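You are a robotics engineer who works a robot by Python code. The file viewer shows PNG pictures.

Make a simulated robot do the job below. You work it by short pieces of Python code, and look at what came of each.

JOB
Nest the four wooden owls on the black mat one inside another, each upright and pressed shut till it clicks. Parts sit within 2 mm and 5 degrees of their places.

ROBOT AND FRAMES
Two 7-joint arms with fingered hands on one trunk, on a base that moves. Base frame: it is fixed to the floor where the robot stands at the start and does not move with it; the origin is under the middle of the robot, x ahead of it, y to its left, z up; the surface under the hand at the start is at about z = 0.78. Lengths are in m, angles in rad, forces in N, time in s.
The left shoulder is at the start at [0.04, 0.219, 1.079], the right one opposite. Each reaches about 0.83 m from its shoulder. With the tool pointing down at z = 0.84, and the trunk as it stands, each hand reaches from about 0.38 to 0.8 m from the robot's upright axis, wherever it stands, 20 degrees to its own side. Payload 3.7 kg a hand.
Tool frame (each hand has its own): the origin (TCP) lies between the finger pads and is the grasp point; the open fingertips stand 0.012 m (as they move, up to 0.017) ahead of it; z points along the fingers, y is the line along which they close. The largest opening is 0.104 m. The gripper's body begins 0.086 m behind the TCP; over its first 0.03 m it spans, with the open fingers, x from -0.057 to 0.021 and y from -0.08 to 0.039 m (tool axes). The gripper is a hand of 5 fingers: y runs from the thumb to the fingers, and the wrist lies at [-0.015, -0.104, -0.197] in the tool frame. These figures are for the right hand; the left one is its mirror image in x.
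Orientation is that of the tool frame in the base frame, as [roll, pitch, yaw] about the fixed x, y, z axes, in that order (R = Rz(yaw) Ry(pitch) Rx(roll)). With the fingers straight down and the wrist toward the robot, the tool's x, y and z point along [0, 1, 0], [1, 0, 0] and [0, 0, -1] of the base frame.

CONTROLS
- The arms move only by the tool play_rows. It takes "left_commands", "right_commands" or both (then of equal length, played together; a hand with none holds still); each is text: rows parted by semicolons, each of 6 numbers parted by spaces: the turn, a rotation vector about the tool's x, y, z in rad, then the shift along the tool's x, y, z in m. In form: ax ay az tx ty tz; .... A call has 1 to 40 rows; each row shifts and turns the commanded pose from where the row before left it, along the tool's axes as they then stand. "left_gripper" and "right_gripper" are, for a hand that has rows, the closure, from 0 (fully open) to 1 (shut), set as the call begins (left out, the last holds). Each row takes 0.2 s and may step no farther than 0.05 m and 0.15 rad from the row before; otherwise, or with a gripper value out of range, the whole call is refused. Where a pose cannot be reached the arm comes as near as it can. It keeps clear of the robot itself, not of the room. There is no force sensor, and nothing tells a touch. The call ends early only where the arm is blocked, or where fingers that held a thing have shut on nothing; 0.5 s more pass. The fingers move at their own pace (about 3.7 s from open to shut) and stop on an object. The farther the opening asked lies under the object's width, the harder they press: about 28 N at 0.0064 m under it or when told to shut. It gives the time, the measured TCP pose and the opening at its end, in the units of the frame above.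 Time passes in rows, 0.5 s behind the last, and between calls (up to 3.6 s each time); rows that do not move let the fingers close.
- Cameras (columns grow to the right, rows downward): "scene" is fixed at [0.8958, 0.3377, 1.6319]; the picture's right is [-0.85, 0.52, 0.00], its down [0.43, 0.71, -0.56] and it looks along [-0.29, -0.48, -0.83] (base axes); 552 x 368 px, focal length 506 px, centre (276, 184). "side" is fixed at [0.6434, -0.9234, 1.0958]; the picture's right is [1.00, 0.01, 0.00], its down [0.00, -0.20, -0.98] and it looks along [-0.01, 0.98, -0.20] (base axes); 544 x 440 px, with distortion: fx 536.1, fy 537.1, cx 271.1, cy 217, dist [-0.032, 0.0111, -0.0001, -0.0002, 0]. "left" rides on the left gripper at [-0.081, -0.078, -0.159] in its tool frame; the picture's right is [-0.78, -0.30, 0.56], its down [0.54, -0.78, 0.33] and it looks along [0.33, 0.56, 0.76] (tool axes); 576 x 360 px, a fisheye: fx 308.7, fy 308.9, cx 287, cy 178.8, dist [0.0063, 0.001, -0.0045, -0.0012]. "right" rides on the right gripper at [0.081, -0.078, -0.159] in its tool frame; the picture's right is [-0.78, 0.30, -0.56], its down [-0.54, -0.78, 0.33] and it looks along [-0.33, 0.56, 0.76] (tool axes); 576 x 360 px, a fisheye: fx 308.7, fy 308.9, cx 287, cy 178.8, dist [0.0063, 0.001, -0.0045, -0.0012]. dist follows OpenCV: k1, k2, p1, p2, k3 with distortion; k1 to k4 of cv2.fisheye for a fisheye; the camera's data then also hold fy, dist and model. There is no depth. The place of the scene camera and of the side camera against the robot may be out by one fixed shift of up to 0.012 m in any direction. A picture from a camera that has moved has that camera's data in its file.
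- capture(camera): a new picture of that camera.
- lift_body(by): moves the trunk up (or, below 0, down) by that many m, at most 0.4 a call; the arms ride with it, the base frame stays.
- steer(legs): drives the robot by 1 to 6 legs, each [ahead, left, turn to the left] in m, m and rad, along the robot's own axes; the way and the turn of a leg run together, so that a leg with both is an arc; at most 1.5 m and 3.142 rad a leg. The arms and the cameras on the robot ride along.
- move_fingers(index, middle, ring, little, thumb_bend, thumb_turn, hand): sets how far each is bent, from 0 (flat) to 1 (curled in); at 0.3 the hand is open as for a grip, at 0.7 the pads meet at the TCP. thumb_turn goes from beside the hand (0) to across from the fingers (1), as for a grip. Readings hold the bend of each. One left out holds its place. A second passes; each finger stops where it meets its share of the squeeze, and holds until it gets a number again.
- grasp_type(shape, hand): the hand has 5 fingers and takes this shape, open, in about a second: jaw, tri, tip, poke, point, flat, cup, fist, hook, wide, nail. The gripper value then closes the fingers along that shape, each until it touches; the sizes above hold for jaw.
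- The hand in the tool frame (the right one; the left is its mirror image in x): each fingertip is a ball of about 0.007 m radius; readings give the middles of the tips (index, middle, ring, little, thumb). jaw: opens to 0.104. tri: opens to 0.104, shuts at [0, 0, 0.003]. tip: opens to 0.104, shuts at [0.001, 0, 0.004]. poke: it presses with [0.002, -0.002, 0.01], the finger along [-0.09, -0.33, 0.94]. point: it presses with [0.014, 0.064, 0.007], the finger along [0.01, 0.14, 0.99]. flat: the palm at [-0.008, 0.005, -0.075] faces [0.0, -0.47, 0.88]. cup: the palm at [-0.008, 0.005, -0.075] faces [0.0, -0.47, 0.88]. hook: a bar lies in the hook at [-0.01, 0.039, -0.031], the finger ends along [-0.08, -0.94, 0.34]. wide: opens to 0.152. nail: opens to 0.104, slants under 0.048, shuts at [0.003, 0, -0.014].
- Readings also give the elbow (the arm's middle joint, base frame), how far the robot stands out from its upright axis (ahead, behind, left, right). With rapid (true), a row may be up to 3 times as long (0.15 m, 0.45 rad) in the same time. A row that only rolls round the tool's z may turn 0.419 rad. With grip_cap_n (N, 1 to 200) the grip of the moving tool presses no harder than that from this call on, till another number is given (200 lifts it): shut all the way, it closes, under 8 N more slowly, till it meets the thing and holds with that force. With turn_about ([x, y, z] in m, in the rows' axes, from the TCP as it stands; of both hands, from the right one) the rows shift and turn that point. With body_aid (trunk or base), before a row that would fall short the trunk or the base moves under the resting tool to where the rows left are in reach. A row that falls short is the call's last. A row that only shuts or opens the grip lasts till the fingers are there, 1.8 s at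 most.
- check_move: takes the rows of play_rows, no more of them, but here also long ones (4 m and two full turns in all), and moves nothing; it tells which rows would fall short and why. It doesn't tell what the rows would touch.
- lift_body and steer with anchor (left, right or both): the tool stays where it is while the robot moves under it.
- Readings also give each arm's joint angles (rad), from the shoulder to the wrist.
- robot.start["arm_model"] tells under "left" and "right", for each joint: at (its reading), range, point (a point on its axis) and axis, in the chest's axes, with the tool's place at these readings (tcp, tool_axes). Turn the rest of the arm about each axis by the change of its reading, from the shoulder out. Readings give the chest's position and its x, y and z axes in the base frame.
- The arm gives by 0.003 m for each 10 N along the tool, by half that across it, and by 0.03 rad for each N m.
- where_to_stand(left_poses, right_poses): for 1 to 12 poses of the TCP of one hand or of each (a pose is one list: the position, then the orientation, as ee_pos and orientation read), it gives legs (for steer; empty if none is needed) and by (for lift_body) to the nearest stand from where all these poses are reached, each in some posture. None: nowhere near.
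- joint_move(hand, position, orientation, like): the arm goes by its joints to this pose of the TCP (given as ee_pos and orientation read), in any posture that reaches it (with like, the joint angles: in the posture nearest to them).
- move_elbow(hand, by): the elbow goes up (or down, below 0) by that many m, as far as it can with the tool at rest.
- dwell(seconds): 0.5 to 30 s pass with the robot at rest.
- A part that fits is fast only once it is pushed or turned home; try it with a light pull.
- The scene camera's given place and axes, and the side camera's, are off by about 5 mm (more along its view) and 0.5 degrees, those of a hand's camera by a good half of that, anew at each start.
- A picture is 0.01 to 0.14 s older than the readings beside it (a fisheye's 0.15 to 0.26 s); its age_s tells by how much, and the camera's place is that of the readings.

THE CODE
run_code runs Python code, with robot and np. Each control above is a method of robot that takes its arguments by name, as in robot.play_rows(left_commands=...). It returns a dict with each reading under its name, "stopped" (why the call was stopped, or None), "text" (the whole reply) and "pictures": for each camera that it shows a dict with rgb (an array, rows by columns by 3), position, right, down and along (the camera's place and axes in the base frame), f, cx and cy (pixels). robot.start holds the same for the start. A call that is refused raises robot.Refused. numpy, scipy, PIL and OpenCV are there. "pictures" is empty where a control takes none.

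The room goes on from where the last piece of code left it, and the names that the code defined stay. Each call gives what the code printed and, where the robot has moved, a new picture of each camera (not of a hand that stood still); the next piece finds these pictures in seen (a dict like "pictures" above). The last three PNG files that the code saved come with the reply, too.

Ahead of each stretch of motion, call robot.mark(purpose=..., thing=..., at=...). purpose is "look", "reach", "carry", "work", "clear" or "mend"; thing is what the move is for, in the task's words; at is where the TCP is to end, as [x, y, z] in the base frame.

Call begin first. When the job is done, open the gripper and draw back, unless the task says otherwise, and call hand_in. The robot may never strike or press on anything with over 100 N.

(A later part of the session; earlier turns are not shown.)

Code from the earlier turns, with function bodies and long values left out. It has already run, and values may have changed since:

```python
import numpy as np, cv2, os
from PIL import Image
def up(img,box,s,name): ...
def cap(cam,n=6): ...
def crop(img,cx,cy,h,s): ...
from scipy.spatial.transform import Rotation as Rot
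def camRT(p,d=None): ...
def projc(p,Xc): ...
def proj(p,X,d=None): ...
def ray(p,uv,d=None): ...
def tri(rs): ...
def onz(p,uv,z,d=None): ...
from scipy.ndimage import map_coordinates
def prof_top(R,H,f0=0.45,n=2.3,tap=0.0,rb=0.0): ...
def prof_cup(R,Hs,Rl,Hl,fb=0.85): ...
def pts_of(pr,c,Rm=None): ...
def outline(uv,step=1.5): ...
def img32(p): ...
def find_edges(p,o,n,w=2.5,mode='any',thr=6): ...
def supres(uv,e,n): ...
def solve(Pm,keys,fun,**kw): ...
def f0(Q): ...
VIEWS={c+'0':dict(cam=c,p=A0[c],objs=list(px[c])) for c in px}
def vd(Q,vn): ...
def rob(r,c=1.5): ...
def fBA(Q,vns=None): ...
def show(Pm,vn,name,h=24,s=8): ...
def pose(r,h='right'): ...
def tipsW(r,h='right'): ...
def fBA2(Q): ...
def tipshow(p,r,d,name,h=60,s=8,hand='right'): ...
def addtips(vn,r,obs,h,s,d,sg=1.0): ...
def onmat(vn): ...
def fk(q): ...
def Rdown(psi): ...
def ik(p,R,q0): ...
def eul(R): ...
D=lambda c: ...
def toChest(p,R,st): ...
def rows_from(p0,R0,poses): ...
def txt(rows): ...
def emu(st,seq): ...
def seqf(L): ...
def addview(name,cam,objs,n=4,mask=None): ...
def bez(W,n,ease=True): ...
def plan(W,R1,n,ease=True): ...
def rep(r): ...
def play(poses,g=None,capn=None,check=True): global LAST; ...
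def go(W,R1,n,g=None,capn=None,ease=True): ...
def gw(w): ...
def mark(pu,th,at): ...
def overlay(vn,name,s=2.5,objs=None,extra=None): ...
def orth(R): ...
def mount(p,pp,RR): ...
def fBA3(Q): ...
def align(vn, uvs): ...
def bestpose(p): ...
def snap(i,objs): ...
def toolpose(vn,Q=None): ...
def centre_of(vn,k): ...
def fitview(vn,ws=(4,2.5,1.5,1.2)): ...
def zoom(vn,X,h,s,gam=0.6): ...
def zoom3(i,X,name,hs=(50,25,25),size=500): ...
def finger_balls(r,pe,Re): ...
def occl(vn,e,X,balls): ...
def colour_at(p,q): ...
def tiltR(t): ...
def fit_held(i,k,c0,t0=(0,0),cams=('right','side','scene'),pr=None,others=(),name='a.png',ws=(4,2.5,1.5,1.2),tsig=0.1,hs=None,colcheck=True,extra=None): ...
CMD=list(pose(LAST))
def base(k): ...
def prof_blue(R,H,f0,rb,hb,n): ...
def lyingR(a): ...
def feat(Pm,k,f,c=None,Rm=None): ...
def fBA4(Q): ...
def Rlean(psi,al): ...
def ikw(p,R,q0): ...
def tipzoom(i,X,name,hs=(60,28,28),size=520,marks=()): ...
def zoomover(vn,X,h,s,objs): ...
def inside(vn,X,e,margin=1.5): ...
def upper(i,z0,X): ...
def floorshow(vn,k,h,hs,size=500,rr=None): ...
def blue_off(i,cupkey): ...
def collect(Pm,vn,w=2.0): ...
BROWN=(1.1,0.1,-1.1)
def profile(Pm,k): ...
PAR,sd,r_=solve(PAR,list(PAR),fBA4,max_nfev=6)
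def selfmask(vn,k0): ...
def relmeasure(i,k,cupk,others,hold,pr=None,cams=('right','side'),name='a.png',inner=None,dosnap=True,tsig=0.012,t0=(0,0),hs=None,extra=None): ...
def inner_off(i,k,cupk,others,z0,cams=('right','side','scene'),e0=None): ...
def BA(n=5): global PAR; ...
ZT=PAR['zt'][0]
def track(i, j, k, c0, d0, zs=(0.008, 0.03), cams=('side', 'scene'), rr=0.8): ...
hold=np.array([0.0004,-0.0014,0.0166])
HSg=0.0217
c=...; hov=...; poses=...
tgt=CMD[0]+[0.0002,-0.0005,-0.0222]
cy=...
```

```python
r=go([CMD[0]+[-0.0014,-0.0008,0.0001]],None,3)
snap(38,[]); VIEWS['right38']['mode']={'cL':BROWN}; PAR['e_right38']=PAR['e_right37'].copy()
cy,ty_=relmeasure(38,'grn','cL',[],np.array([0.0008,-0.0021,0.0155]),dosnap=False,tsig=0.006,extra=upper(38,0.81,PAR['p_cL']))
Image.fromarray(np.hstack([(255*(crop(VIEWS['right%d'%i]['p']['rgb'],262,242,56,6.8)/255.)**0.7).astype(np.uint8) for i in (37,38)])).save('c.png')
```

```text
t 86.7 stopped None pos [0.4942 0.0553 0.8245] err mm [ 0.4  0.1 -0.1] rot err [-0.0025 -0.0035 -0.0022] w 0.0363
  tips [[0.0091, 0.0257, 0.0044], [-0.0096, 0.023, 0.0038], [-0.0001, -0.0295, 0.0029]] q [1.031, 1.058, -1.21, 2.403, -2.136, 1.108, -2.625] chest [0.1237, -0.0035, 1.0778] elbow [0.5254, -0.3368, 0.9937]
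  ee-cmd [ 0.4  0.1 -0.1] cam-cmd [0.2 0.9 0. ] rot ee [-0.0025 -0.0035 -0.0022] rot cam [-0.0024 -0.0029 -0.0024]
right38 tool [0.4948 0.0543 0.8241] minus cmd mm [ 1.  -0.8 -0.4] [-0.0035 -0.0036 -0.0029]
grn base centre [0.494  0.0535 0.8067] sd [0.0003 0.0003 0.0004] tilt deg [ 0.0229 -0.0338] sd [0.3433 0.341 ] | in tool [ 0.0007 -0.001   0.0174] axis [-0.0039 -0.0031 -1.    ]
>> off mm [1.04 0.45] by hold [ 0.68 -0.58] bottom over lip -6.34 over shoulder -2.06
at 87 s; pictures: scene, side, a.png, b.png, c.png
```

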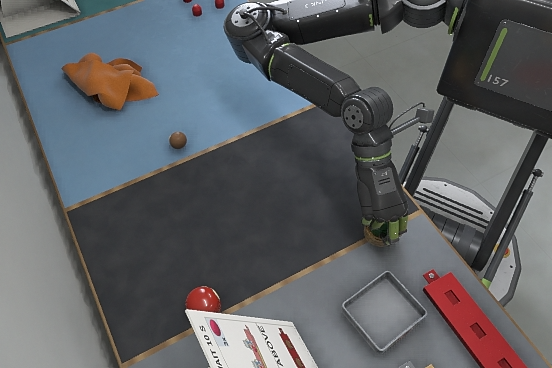

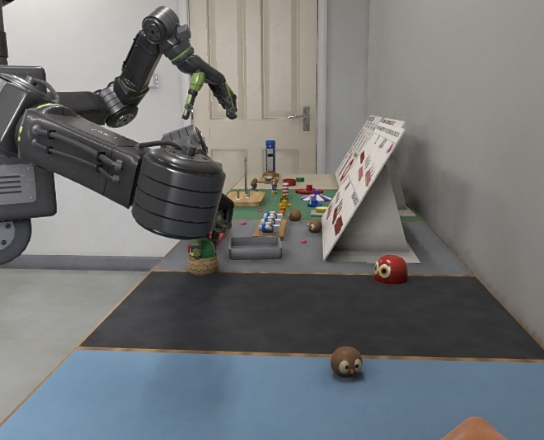

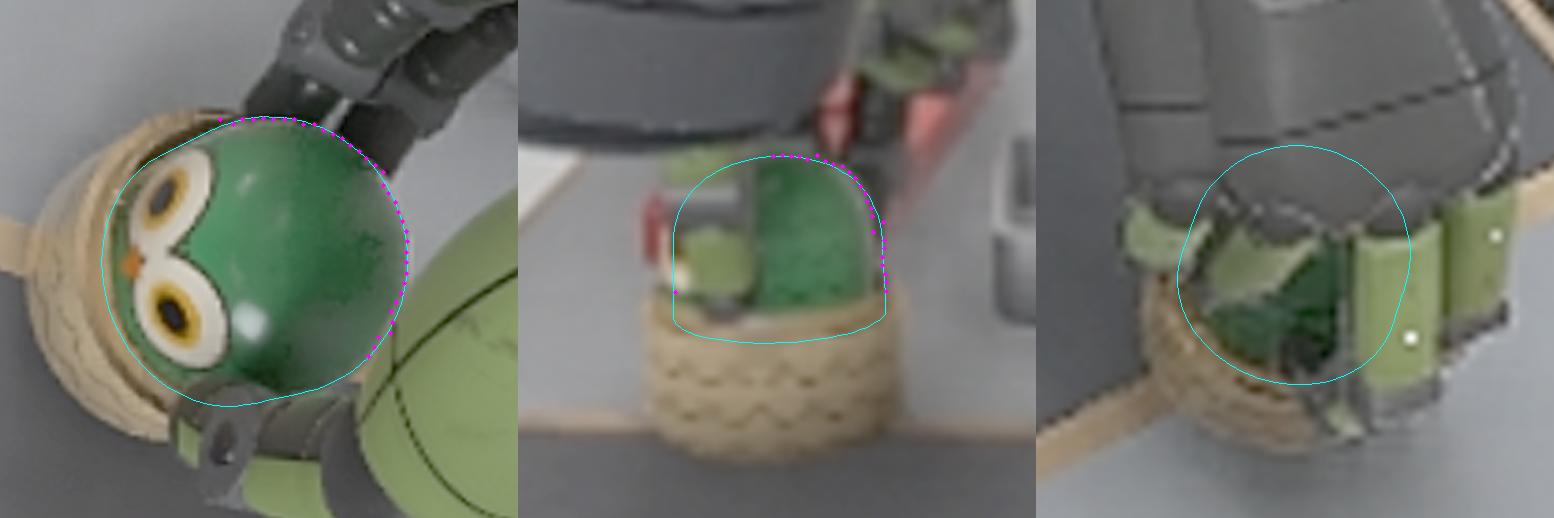

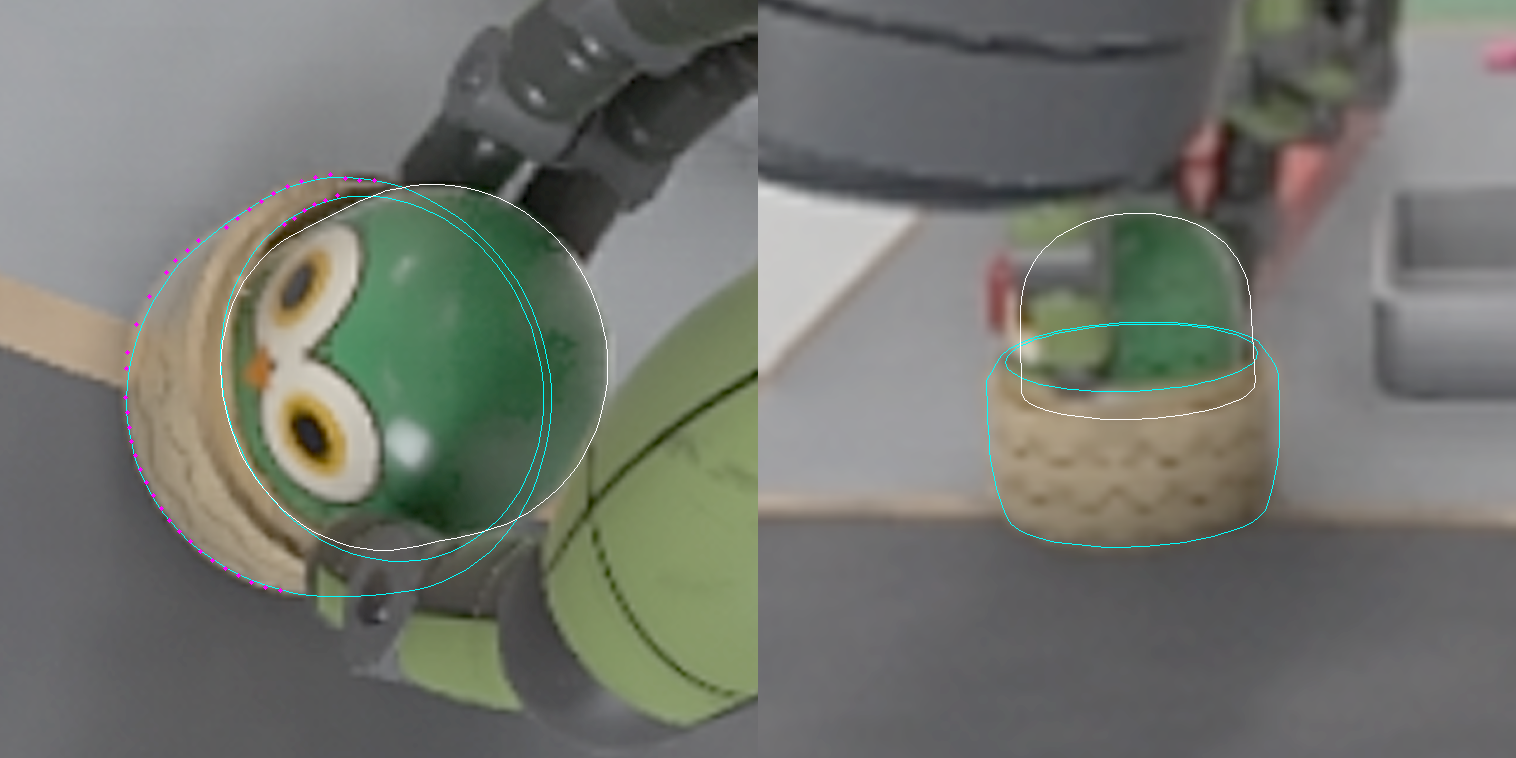

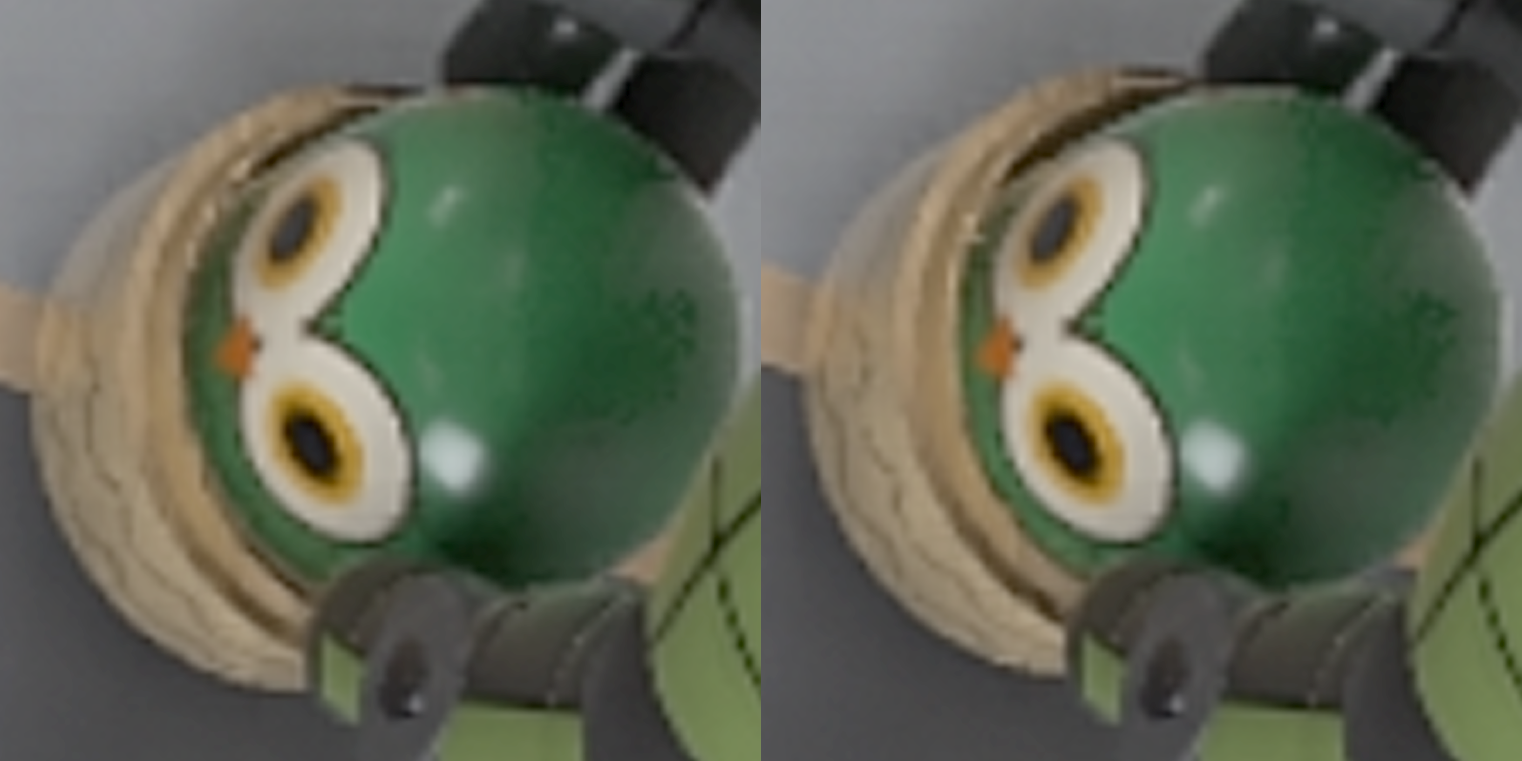

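```python
p0=CMD[0].copy(); p1=p0+[0.002,0.0,0.040]
mark('clear','green owl',p1)
r=play([(p0,CMD[1])]*4,g=gw(0.078))
r=go([p0+[0,0,0.028],p1],None,4)
VIEWS['right35']['frozen']=True
cin=inner_off(39,'grn','cL',[],ZT+0.0263,cams=('right','side'),e0=35)
```

```text
t 88.5 stopped None pos [0.4942 0.0553 0.8246] err mm [0.4 0.1 0. ] rot err [-0.0025 -0.0035 -0.0022] w 0.0794
  tips [[0.0086, 0.0462, 0.0037], [-0.0078, 0.0455, 0.0045], [0.0004, -0.0473, 0.0034]] q [1.031, 1.058, -1.21, 2.403, -2.136, 1.108, -2.625] chest [0.1236, -0.0036, 1.0778] elbow [0.5254, -0.3368, 0.9937]
t 89.7 stopped None pos [0.4934 0.0546 0.8646] err mm [-2.4 -0.6  0. ] rot err [-0.0025 -0.0035 -0.0022] w 0.0794
  tips [[0.0086, 0.0462, 0.0037], [-0.0078, 0.0455, 0.0045], [0.0004, -0.0473, 0.0034]] q [1.127, 1.058, -1.145, 2.423, -1.998, 1.183, -2.623] chest [0.1236, -0.0035, 1.0778] elbow [0.5312, -0.3347, 1.0145]
  ee-cmd [-2.4 -0.6  0. ] cam-cmd [-2.1  0.3 -0. ] rot ee [-0.0025 -0.0035 -0.0022] rot cam [-0.0014 -0.0009 -0.005 ]
right39 tool [0.4941 0.0526 0.8639] minus cmd mm [-1.8 -2.6 -0.6] [-0.0038 -0.0037 -0.0041]
grn base centre [0.4927 0.0522 0.8054] sd [0.0002 0.0003 0.0003] tilt deg [ 0.     -0.0001] sd [0.0286 0.0286] | in tool [ 0.0015 -0.0005  0.0585] axis [-0.0045 -0.0028 -1.    ]
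>> off mm [-0.1692 -0.7782] seam height 0.024025658747187206
at 90 s; pictures: scene, right, side, a.png, b.png
```

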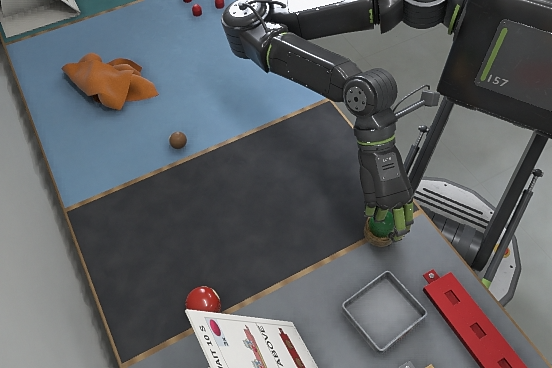

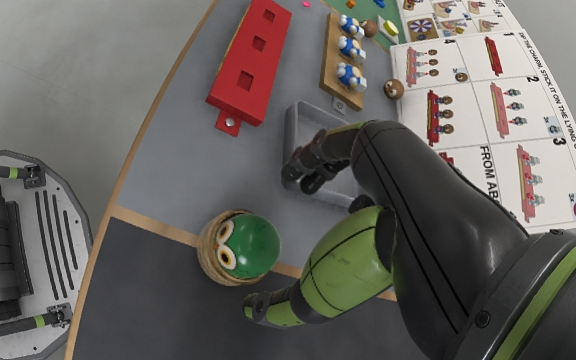

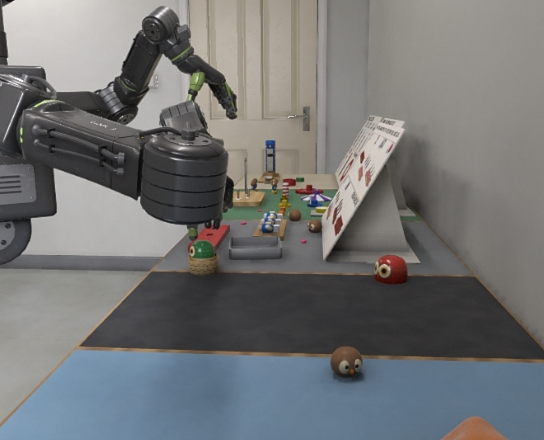

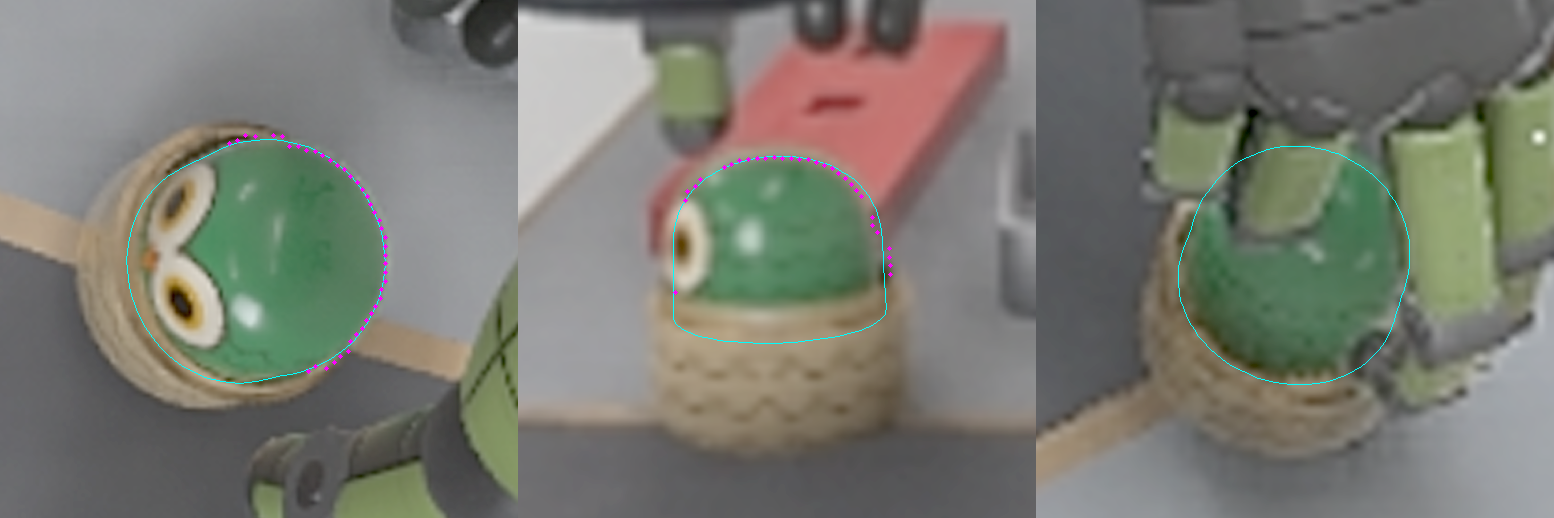

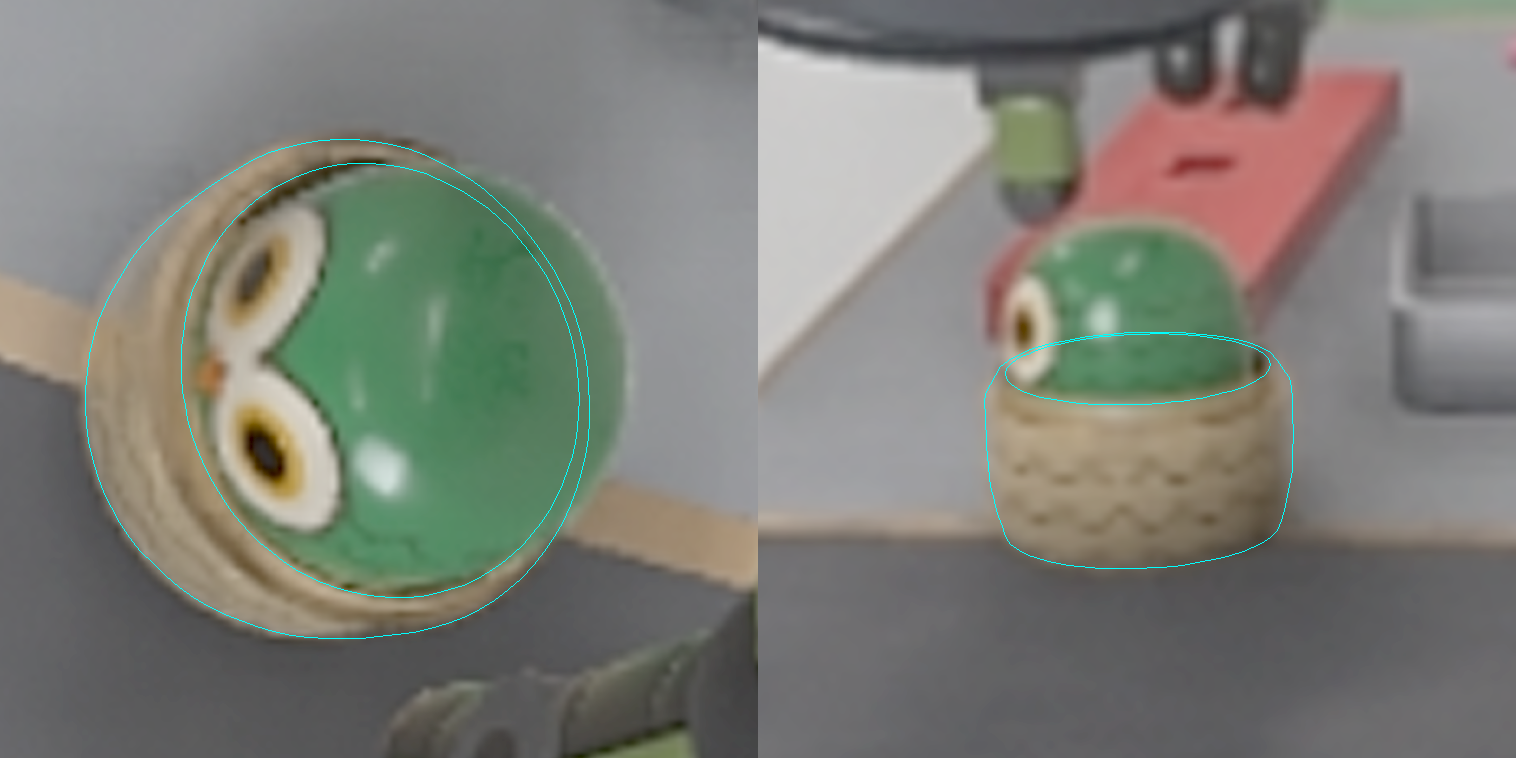

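```python
def dark(p,uv,rad,sig=0.7):
    g=cv2.GaussianBlur(img32(p).mean(2),(0,0),sig); s=np.arange(-rad,rad+0.01,0.05); U,V=np.meshgrid(uv[0]+s,uv[1]+s)
    I=map_coordinates(g,[V,U],order=3); m=np.hypot(U-uv[0],V-uv[1])<rad; lo=I[m].min(); w=np.clip(lo+0.45*(I[m].max()-lo)-I,0,None)*m
    return np.array([(U*w).sum(),(V*w).sum()])/w.sum()
def unz(vn,X,h,q): return proj(VIEWS[vn]['p'],X,vd(PAR,vn))[0]-h+np.array(q)/(380/h)
rad=PAR['s_cL'][0]; X=np.r_[PAR['p_cL'],ZT+0.0293]
pr_=VIEWS['right39']['p']; ps_=VIEWS['side39']['p']
u1=unz('right39',X,rad*1500+14,(263,455)); u2=unz('right39',X,rad*1500+14,(256,280)); u3=unz('side39',X,rad*900+12,(1023-758,328))
for it in range(3): u1=dark(pr_,u1,6); u2=dark(pr_,u2,4.2); u3=dark(ps_,u3,1.4,0.4)
P1,e=tri([ray(pr_,u1,vd(PAR,'right39')),ray(ps_,u3,D('side'))]); P2=onz(pr_,u2,P1[2],vd(PAR,'right39')); print(P1,P2,e)
ch=P2[:2]-P1[:2]; n_=np.array([ch[1],-ch[0]])/np.linalg.norm(ch); cen=(P1[:2]+P2[:2])/2+n_*np.sqrt(0.0231**2-(ch@ch)/4)
print('axis by pupils',cen,'off mm',(cen-PAR['p_cL'])*1e3)
# cup edges in the side camera against the model
o,n=outline(proj(ps_,feat(PAR,'cL','sil'),D('side')),0.3)
import matplotlib; matplotlib.use('Agg'); import matplotlib.pyplot as plt
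fig,axs=plt.subplots(3,1,figsize=(14,10)); u=np.arange(182,226,0.1)
for a,(vn,rows) in zip(axs,[('side39',(260,265)),('side39',(251,254)),('side35',(243,247))]):
    im=img32(VIEWS[vn]['p'])
    for c,col in enumerate('rgb'): a.plot(u,map_coordinates(im[rows[0]:rows[1],:,c].mean(0),[u],order=3),col)
    a.set_xticks(range(182,226)); a.grid(); a.set_title(str((vn,rows)))
m=np.abs(o[:,1]-262)<1.2; print('model cup edges',o[m,0].min(),o[m,0].max(),'axis px',proj(ps_,[np.r_[PAR['p_cL'],z] for z in (0.803,0.82,0.835)],D('side')))
plt.savefig('a.png')
```

```text
[0.4742 0.0381 0.8249] [0.4705 0.0563 0.8249] [np.float64(0.0006231279626072552), np.float64(0.0006231279626072742)]
axis by pupils [0.4931 0.0515] off mm [ 0.1775 -1.5323]
Traceback (most recent call last):
  File "code59", line 16, in <module>
    import matplotlib; matplotlib.use('Agg'); import matplotlib.pyplot as plt
    ^^^^^^^^^^^^^^^^^
ModuleNotFoundError: No module named 'matplotlib'
at 90 s; pictures: none, as the robot has not moved
```

```python
Rr=Rdown(np.radians(27)); tr=np.r_[PAR['p_red'],ZT+0.019]
mark('reach','red upper half',tr)
hv=tr+[0,0,0.040]
print(robot.check_move(right_commands=txt(rows_from(*CMD,[(hv,Rr),(tr-[0,0,0.004],Rr)])))['text'].split('\n')[0])
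r=go([[0.62,0.0,0.872],np.r_[hv[:2]+[-0.02,-0.008],0.868],hv],Rr,14)
snap(40,['red']); selfmask('right40','red'); fitview('right40')
pe,Re=toolpose('right40'); print('tool z',Re[:,2],'top in tool',Re.T@(np.r_[PAR['p_red'],ZT]-pe))
T=tipzoom(40,pe-[0,0,0.02],'b.png',hs=(95,44),size=760)
Image.fromarray(np.hstack([zoomover('scene40',X,24,15,['cL']),zoomover('side40',X,24,15,['cL'])])).save('c.png')
```

```text
every row is in reach
t 92.9 stopped None pos [0.8383 0.0054 0.8407] err mm [-1.6 -0.   0.3] rot err [0.0028 0.0032 0.004 ] w 0.0794
  tips [[0.0086, 0.0462, 0.0037], [-0.0078, 0.0455, 0.0045], [0.0004, -0.0473, 0.0034]] q [1.229, 0.86, -1.136, 1.337, -2.115, 1.098, -2.644] chest [0.1252, -0.0042, 1.0774] elbow [0.5559, -0.2756, 1.0108]
  ee-cmd [-1.6 -0.   0.3] cam-cmd [-1.6  0.5  0.2] rot ee [0.0028 0.0032 0.004 ] rot cam [0.0039 0.0045 0.0025]
right40 tool [0.8373 0.0044 0.8415] minus cmd mm [-2.6 -1.1  1.1] [0.0021 0.0045 0.0029]
tool z [-0.0045  0.0021 -1.    ] top in tool [-0.0005  0.003   0.0601]
at 93 s; pictures: scene, right, side, b.png, c.png
```

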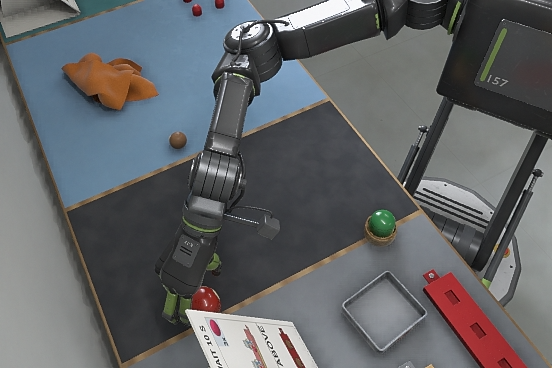

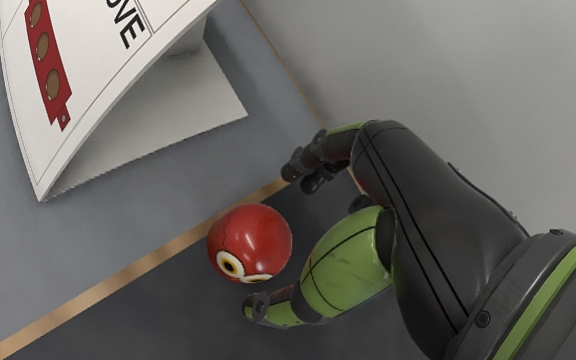

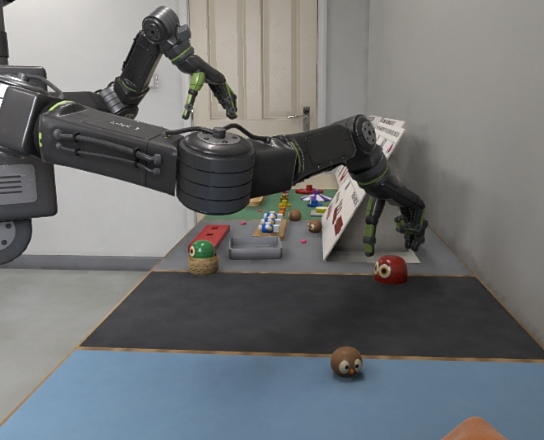

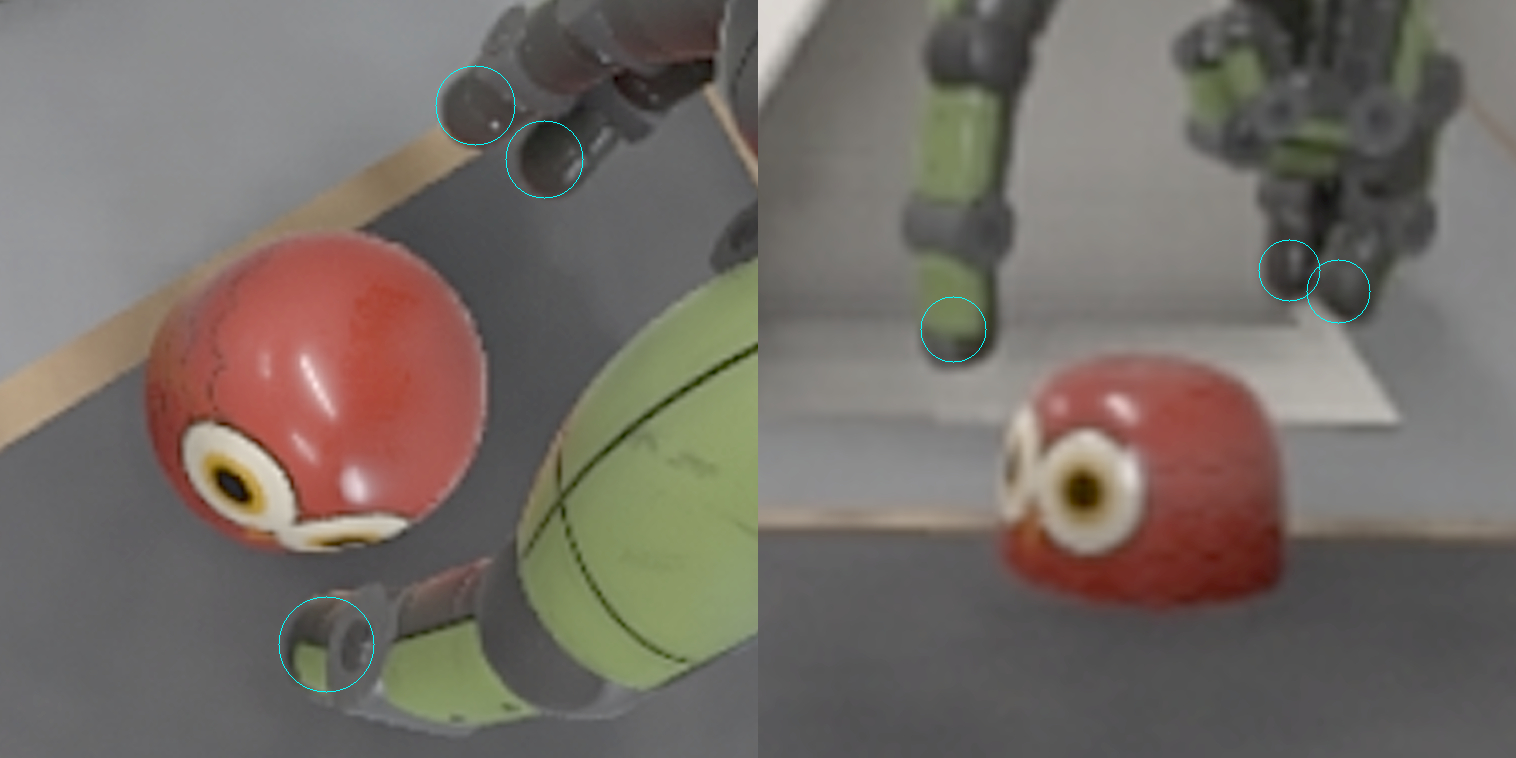

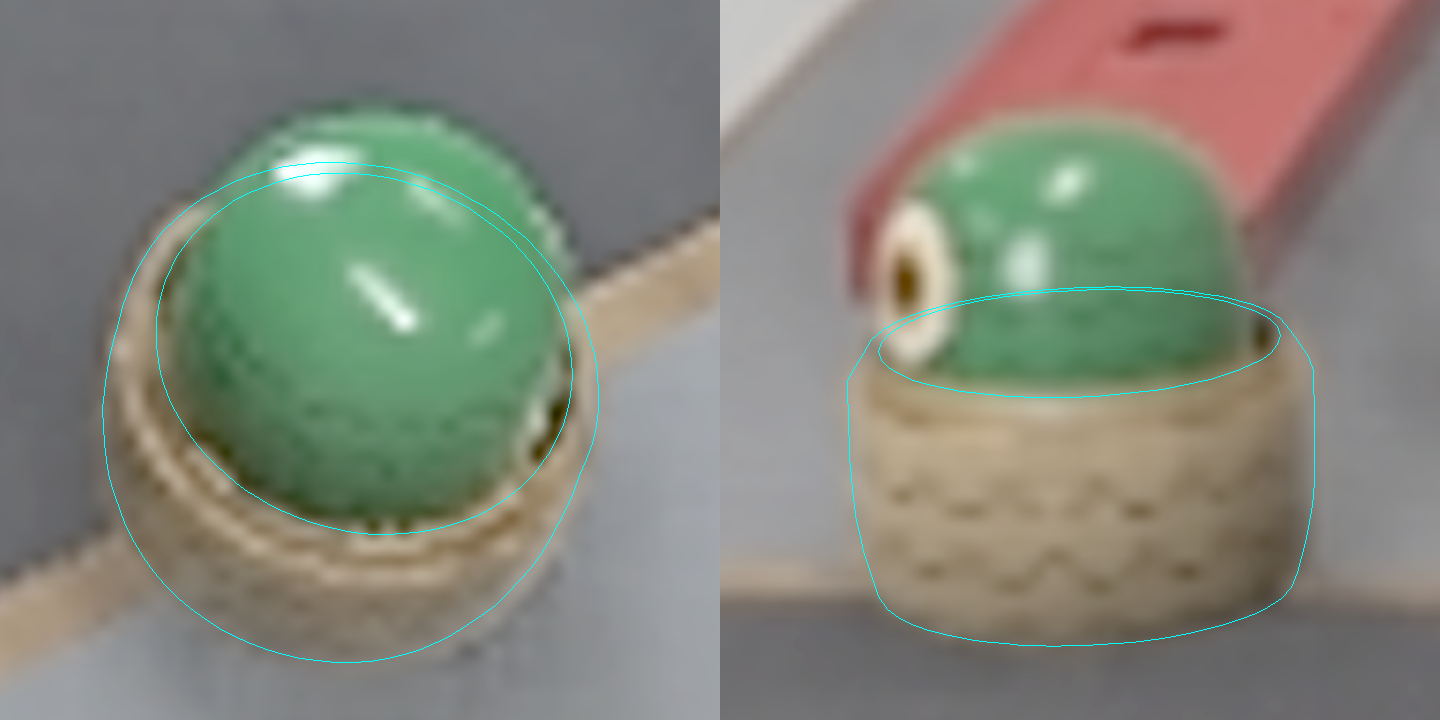

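```python
VIEWS['scene39']=VIEWS['scene40']; VIEWS['side39b']=VIEWS['side40']
_fb=finger_balls
def finger_balls(r,pe,Re): return []
# local scene-camera correction from the empty cup's rim at the start, and check that the cup has not moved
v=VIEWS['scene0']; o,n=outline(proj(v['p'],feat(PAR,'cL','rim'),D('scene')),0.7); e,ok,g=find_edges(v['p'],o,n,1.5,'up',10)
rs=supres(proj(v['p'],feat(PAR,'cL','rim'),D('scene')),e[ok],n[ok]); print('scene0 rim model-minus-real px (du,dv,dr)',np.linalg.lstsq(np.c_[n[ok],np.ones(ok.sum())],rs,rcond=None)[0])
a=img32(VIEWS['side0']['p'])[262:276,186:221].mean(2); b=img32(VIEWS['side40']['p'])[262:276,186:221].mean(2)
gx=np.gradient(a,axis=1); gy=np.gradient(a,axis=0); print('cup shift in side px',np.linalg.lstsq(np.c_[-gx.ravel(),-gy.ravel(),a.ravel(),np.ones(a.size)],b.ravel(),rcond=None)[0])
c,t=fit_held(39,'grn',np.r_[PAR['p_cL'],ZT+0.026],cams=('right','scene'),tsig=0.0005,ws=(2.5,1.5,1.2),extra=upper(39,0.81,PAR['p_cL']))
print('right+scene off',(c[:2]-PAR['p_cL'])*1e3,c[2]-ZT)
finger_balls=_fb
# pupil height above the seam, from the standing top
def on_wall(vn,uv,c,k):
    t,v=ray(VIEWS[vn]['p'],uv,vd(PAR,vn)); pr=profile(PAR,k)
    for s in np.arange(0.1,1.2,0.00005):
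        Y=t+s*v-c
        if 0<Y[2]<pr[-1,1] and np.hypot(*Y[:2])<np.interp(Y[2],pr[:,1],pr[:,0]): return Y
cg=np.r_[PAR['p_grn'],ZT]; E=[]
for uv in [(303.3,100.3),(300.3,123.3)]:
    for it in range(3): uv=dark(VIEWS['right5']['p'],uv,6)
    E.append(on_wall('right5',uv,cg,'grn'))
print('pupils on standing top',E,np.linalg.norm(E[0]-E[1]))
for sh in (0.025,0.026,0.027):
    z=ZT+sh+(E[0][2]+E[1][2])/2; A_=onz(pr_,u1,z,vd(PAR,'right39')); B_=onz(pr_,u2,z,vd(PAR,'right39')); ch=B_[:2]-A_[:2]; n_=np.array([ch[1],-ch[0]])/np.linalg.norm(ch)
    print(sh,((A_[:2]+B_[:2])/2+n_*np.sqrt(np.hypot(*E[0][:2])**2-(ch@ch)/4)-PAR['p_cL'])*1e3,'side px pred',proj(ps_,A_,D('side'))[0],'seen',u3)
```

```text
scene0 rim model-minus-real px (du,dv,dr) [0.0226 0.0077 0.1854]
cup shift in side px [0.0706 0.0772 0.9849 2.2901]
grn base centre [0.4918 0.0516 0.8072] sd [0.0002 0.0002 0.0003] tilt deg [ 0.0001 -0.0001] sd [0.0286 0.0286] | in tool [ 0.0022 -0.0013  0.0567] axis [-0.0045 -0.0028 -1.    ]
right+scene off [-1.1213 -1.3855] 0.02580135348968149
pupils on standing top [array([-0.0056,  0.0223,  0.0174]), array([-0.0204,  0.0108,  0.0175])] 0.018794816464889882
0.025 [ 0.658  -0.4045] side px pred [192.1534 251.239 ] seen [191.218  250.8622]
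0.026 [ 0.3107 -0.6575] side px pred [191.9142 250.7509] seen [191.218  250.8622]
0.027 [-0.0367 -0.9106] side px pred [191.6749 250.2624] seen [191.218  250.8622]
at 93 s; pictures: a.png
```

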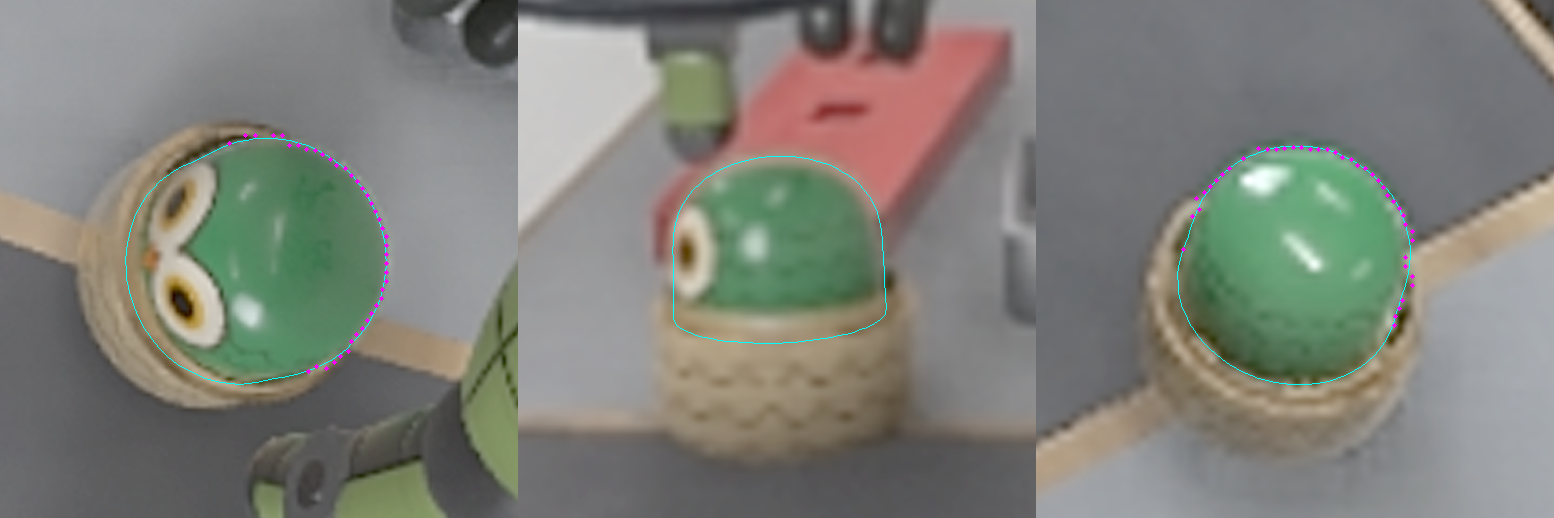

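```python
VIEWS.pop('side39b'); VIEWS.pop('scene39')
pe,Re=toolpose('right40'); rel=Re.T@(np.r_[PAR['p_red'],ZT]-pe)
tgt=CMD[0]+Re@(rel-[0.0008,0.0003,0.0195])
Rr2=Rot.from_rotvec([-0.002,-0.004,0]).as_matrix()@Rr
r=go([np.r_[tgt[:2],0.826],tgt],Rr2,6)
snap(41,['red']); selfmask('right41','red'); fitview('right41')
pe,Re=toolpose('right41'); rel=Re.T@(np.r_[PAR['p_red'],ZT]-pe); print('top in tool',rel)
if abs(rel[0]-0.0004)<0.002 and abs(rel[1]+0.001)<0.003 and 0.016<rel[2]<0.0215:
    r=play([(CMD[0],CMD[1])],g=1.0,capn=11)
    snap(42,[]); PAR['e_right42']=PAR['e_right41'].copy()
    cy,ty_=fit_held(42,'red',np.r_[PAR['p_red'],ZT],cams=('right','side'),tsig=0.02)
```

```text
t 94.4 stopped None pos [0.8421 0.0068 0.7984] err mm [-0.6  1.2 -1.4] rot err [-0.0008  0.0008  0.001 ] w 0.0794
  tips [[0.0086, 0.0462, 0.0037], [-0.0078, 0.0455, 0.0045], [0.0004, -0.0473, 0.0034]] q [1.166, 0.841, -1.159, 1.292, -2.155, 1.007, -2.635] chest [0.1251, -0.0042, 1.0774] elbow [0.5545, -0.2707, 0.9992]
  ee-cmd [-0.6  1.2 -1.4] cam-cmd [-0.6 -0.3 -0.5] rot ee [-0.0008  0.0008  0.001 ] rot cam [ 0.0011 -0.0002  0.0005]
right41 tool [0.8429 0.0056 0.8011] minus cmd mm [ 0.2 -0.   1.3] [-0.0009 -0.0014  0.0009]
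top in tool [ 0.0013 -0.0028  0.0197]
t 96.5 stopped None pos [0.8423 0.0072 0.798 ] err mm [-0.4  1.6 -1.8] rot err [-0.0008  0.0008  0.002 ] w 0.0502
  tips [[0.0092, 0.0317, 0.0042], [-0.0093, 0.0293, 0.0051], [0.0014, -0.0349, 0.0032]] q [1.164, 0.84, -1.159, 1.29, -2.155, 1.007, -2.637] chest [0.1251, -0.0042, 1.0774] elbow [0.5545, -0.2707, 0.9992]
  ee-cmd [-0.4  1.6 -1.8] cam-cmd [-0.5  0.1 -0.9] rot ee [-0.0008  0.0008  0.002 ] rot cam [ 0.0009 -0.0005  0.0008]
red base centre [0.8426 0.007  0.7813] sd [0.0003 0.0002 0.0003] tilt deg [-0.4478 -0.3068] sd [0.7031 0.7898] | in tool [0.0011 0.     0.0193] axis [ 0.0043  0.0023 -1.    ]
at 97 s; pictures: scene, right, side, a.png
```

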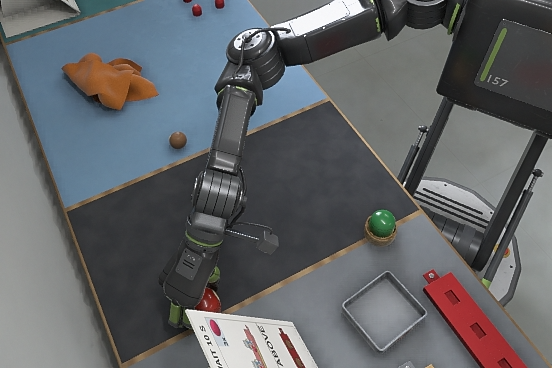

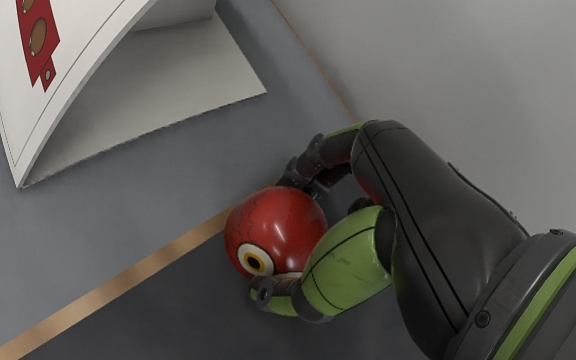

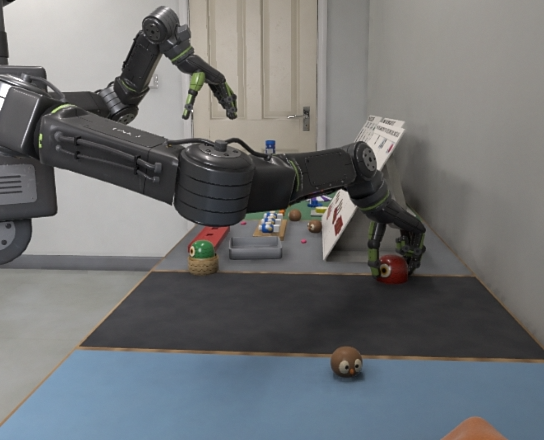

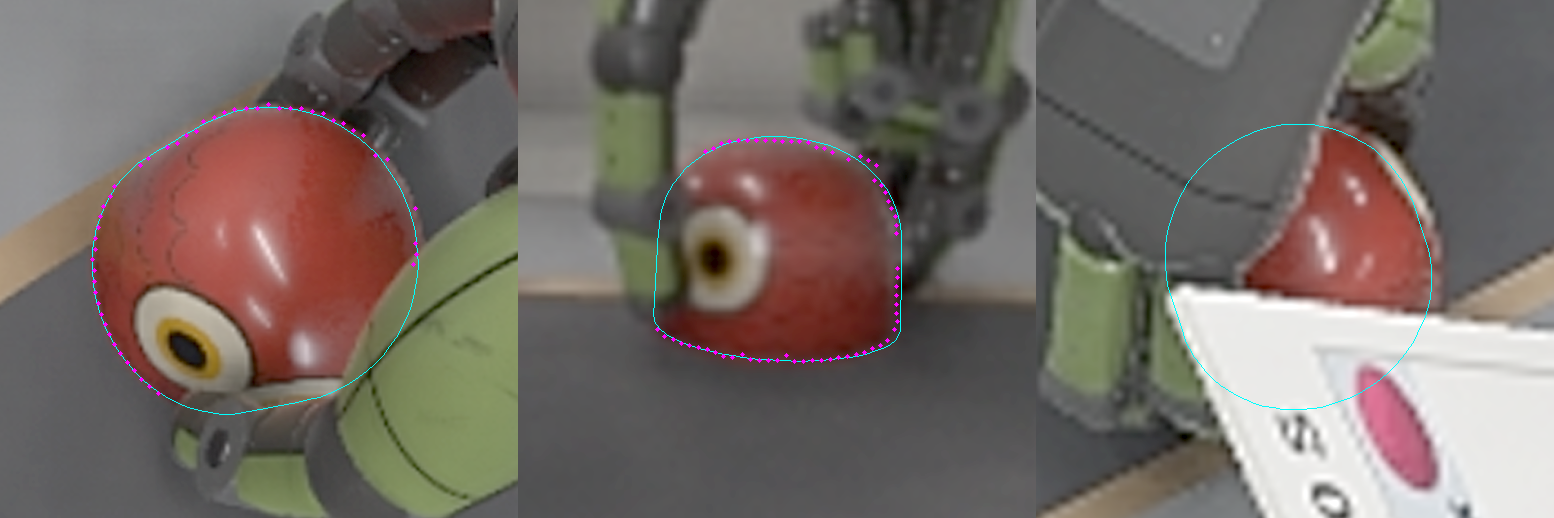

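```python
hold=np.array([0.0014,-0.001,0.0183])
for ps in (76,80,84):
    RL0=Rdown(np.radians(ps)); RL=Rot.from_rotvec([0.003,0.003,0]).as_matrix()@RL0
    hov=np.r_[PAR['p_cL'],ZT+0.067]-RL0@hold-np.array([-0.0007,-0.0014,0.0004])
    p0=CMD[0].copy()
    W=[p0+[-0.003,-0.004,0.045],[0.66,-0.005,0.878],np.r_[hov[:2]+[0.008,-0.002],0.879],hov]
    poses=plan(W,RL,18)
    c=robot.check_move(right_commands=txt(rows_from(*CMD,poses+[(hov+[-0.003,-0.003,0.004],RL),(hov-[0,0,0.045],RL)])))['text'].split('\n')[0]; print(ps,c)
    if c.startswith('every'): break
if c.startswith('every'):
    mark('carry','red upper half onto the large lower half',hov-[0,0,0.039])
    r=play(poses)
    snap(43,[]); VIEWS['right43']['mode']={'cL':BROWN}; PAR['e_right43']=PAR['e_right35'].copy()
    cy,ty_=relmeasure(43,'red','cL',[],hold,dosnap=False,tsig=0.006)
```

```text
76 every row is in reach
t 100.5 stopped None pos [0.4927 0.0566 0.8667] err mm [-2.5  1.6  0.4] rot err [-0.0031  0.0032  0.0008] w 0.0501
  tips [[0.0092, 0.0317, 0.0042], [-0.0093, 0.0293, 0.0051], [0.0014, -0.0349, 0.0032]] q [1.126, 1.052, -1.133, 2.419, -1.984, 1.189, -2.625] chest [0.1248, -0.0051, 1.0773] elbow [0.5342, -0.3333, 1.0135]
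  ee-cmd [-2.5  1.6  0.4] cam-cmd [-2.5  0.5  1.2] rot ee [-0.0031  0.0032  0.0008] rot cam [-0.0028  0.0019 -0.0009]
right43 tool [0.493  0.0543 0.8666] minus cmd mm [-2.2 -0.7  0.4] [-0.005   0.0027 -0.0007]
red base centre [0.491  0.0534 0.8496] sd [0.0002 0.0002 0.0003] tilt deg [-0.0085  0.0841] sd [0.3312 0.322 ] | in tool [ 0.0016 -0.0013  0.0171] axis [ 0.0036 -0.0028 -1.    ]
>> off mm [-1.95  0.4 ] by hold [-1.65  0.63] bottom over lip 36.55 over shoulder 40.82
at 101 s; pictures: scene, right, side, a.png, b.png
```

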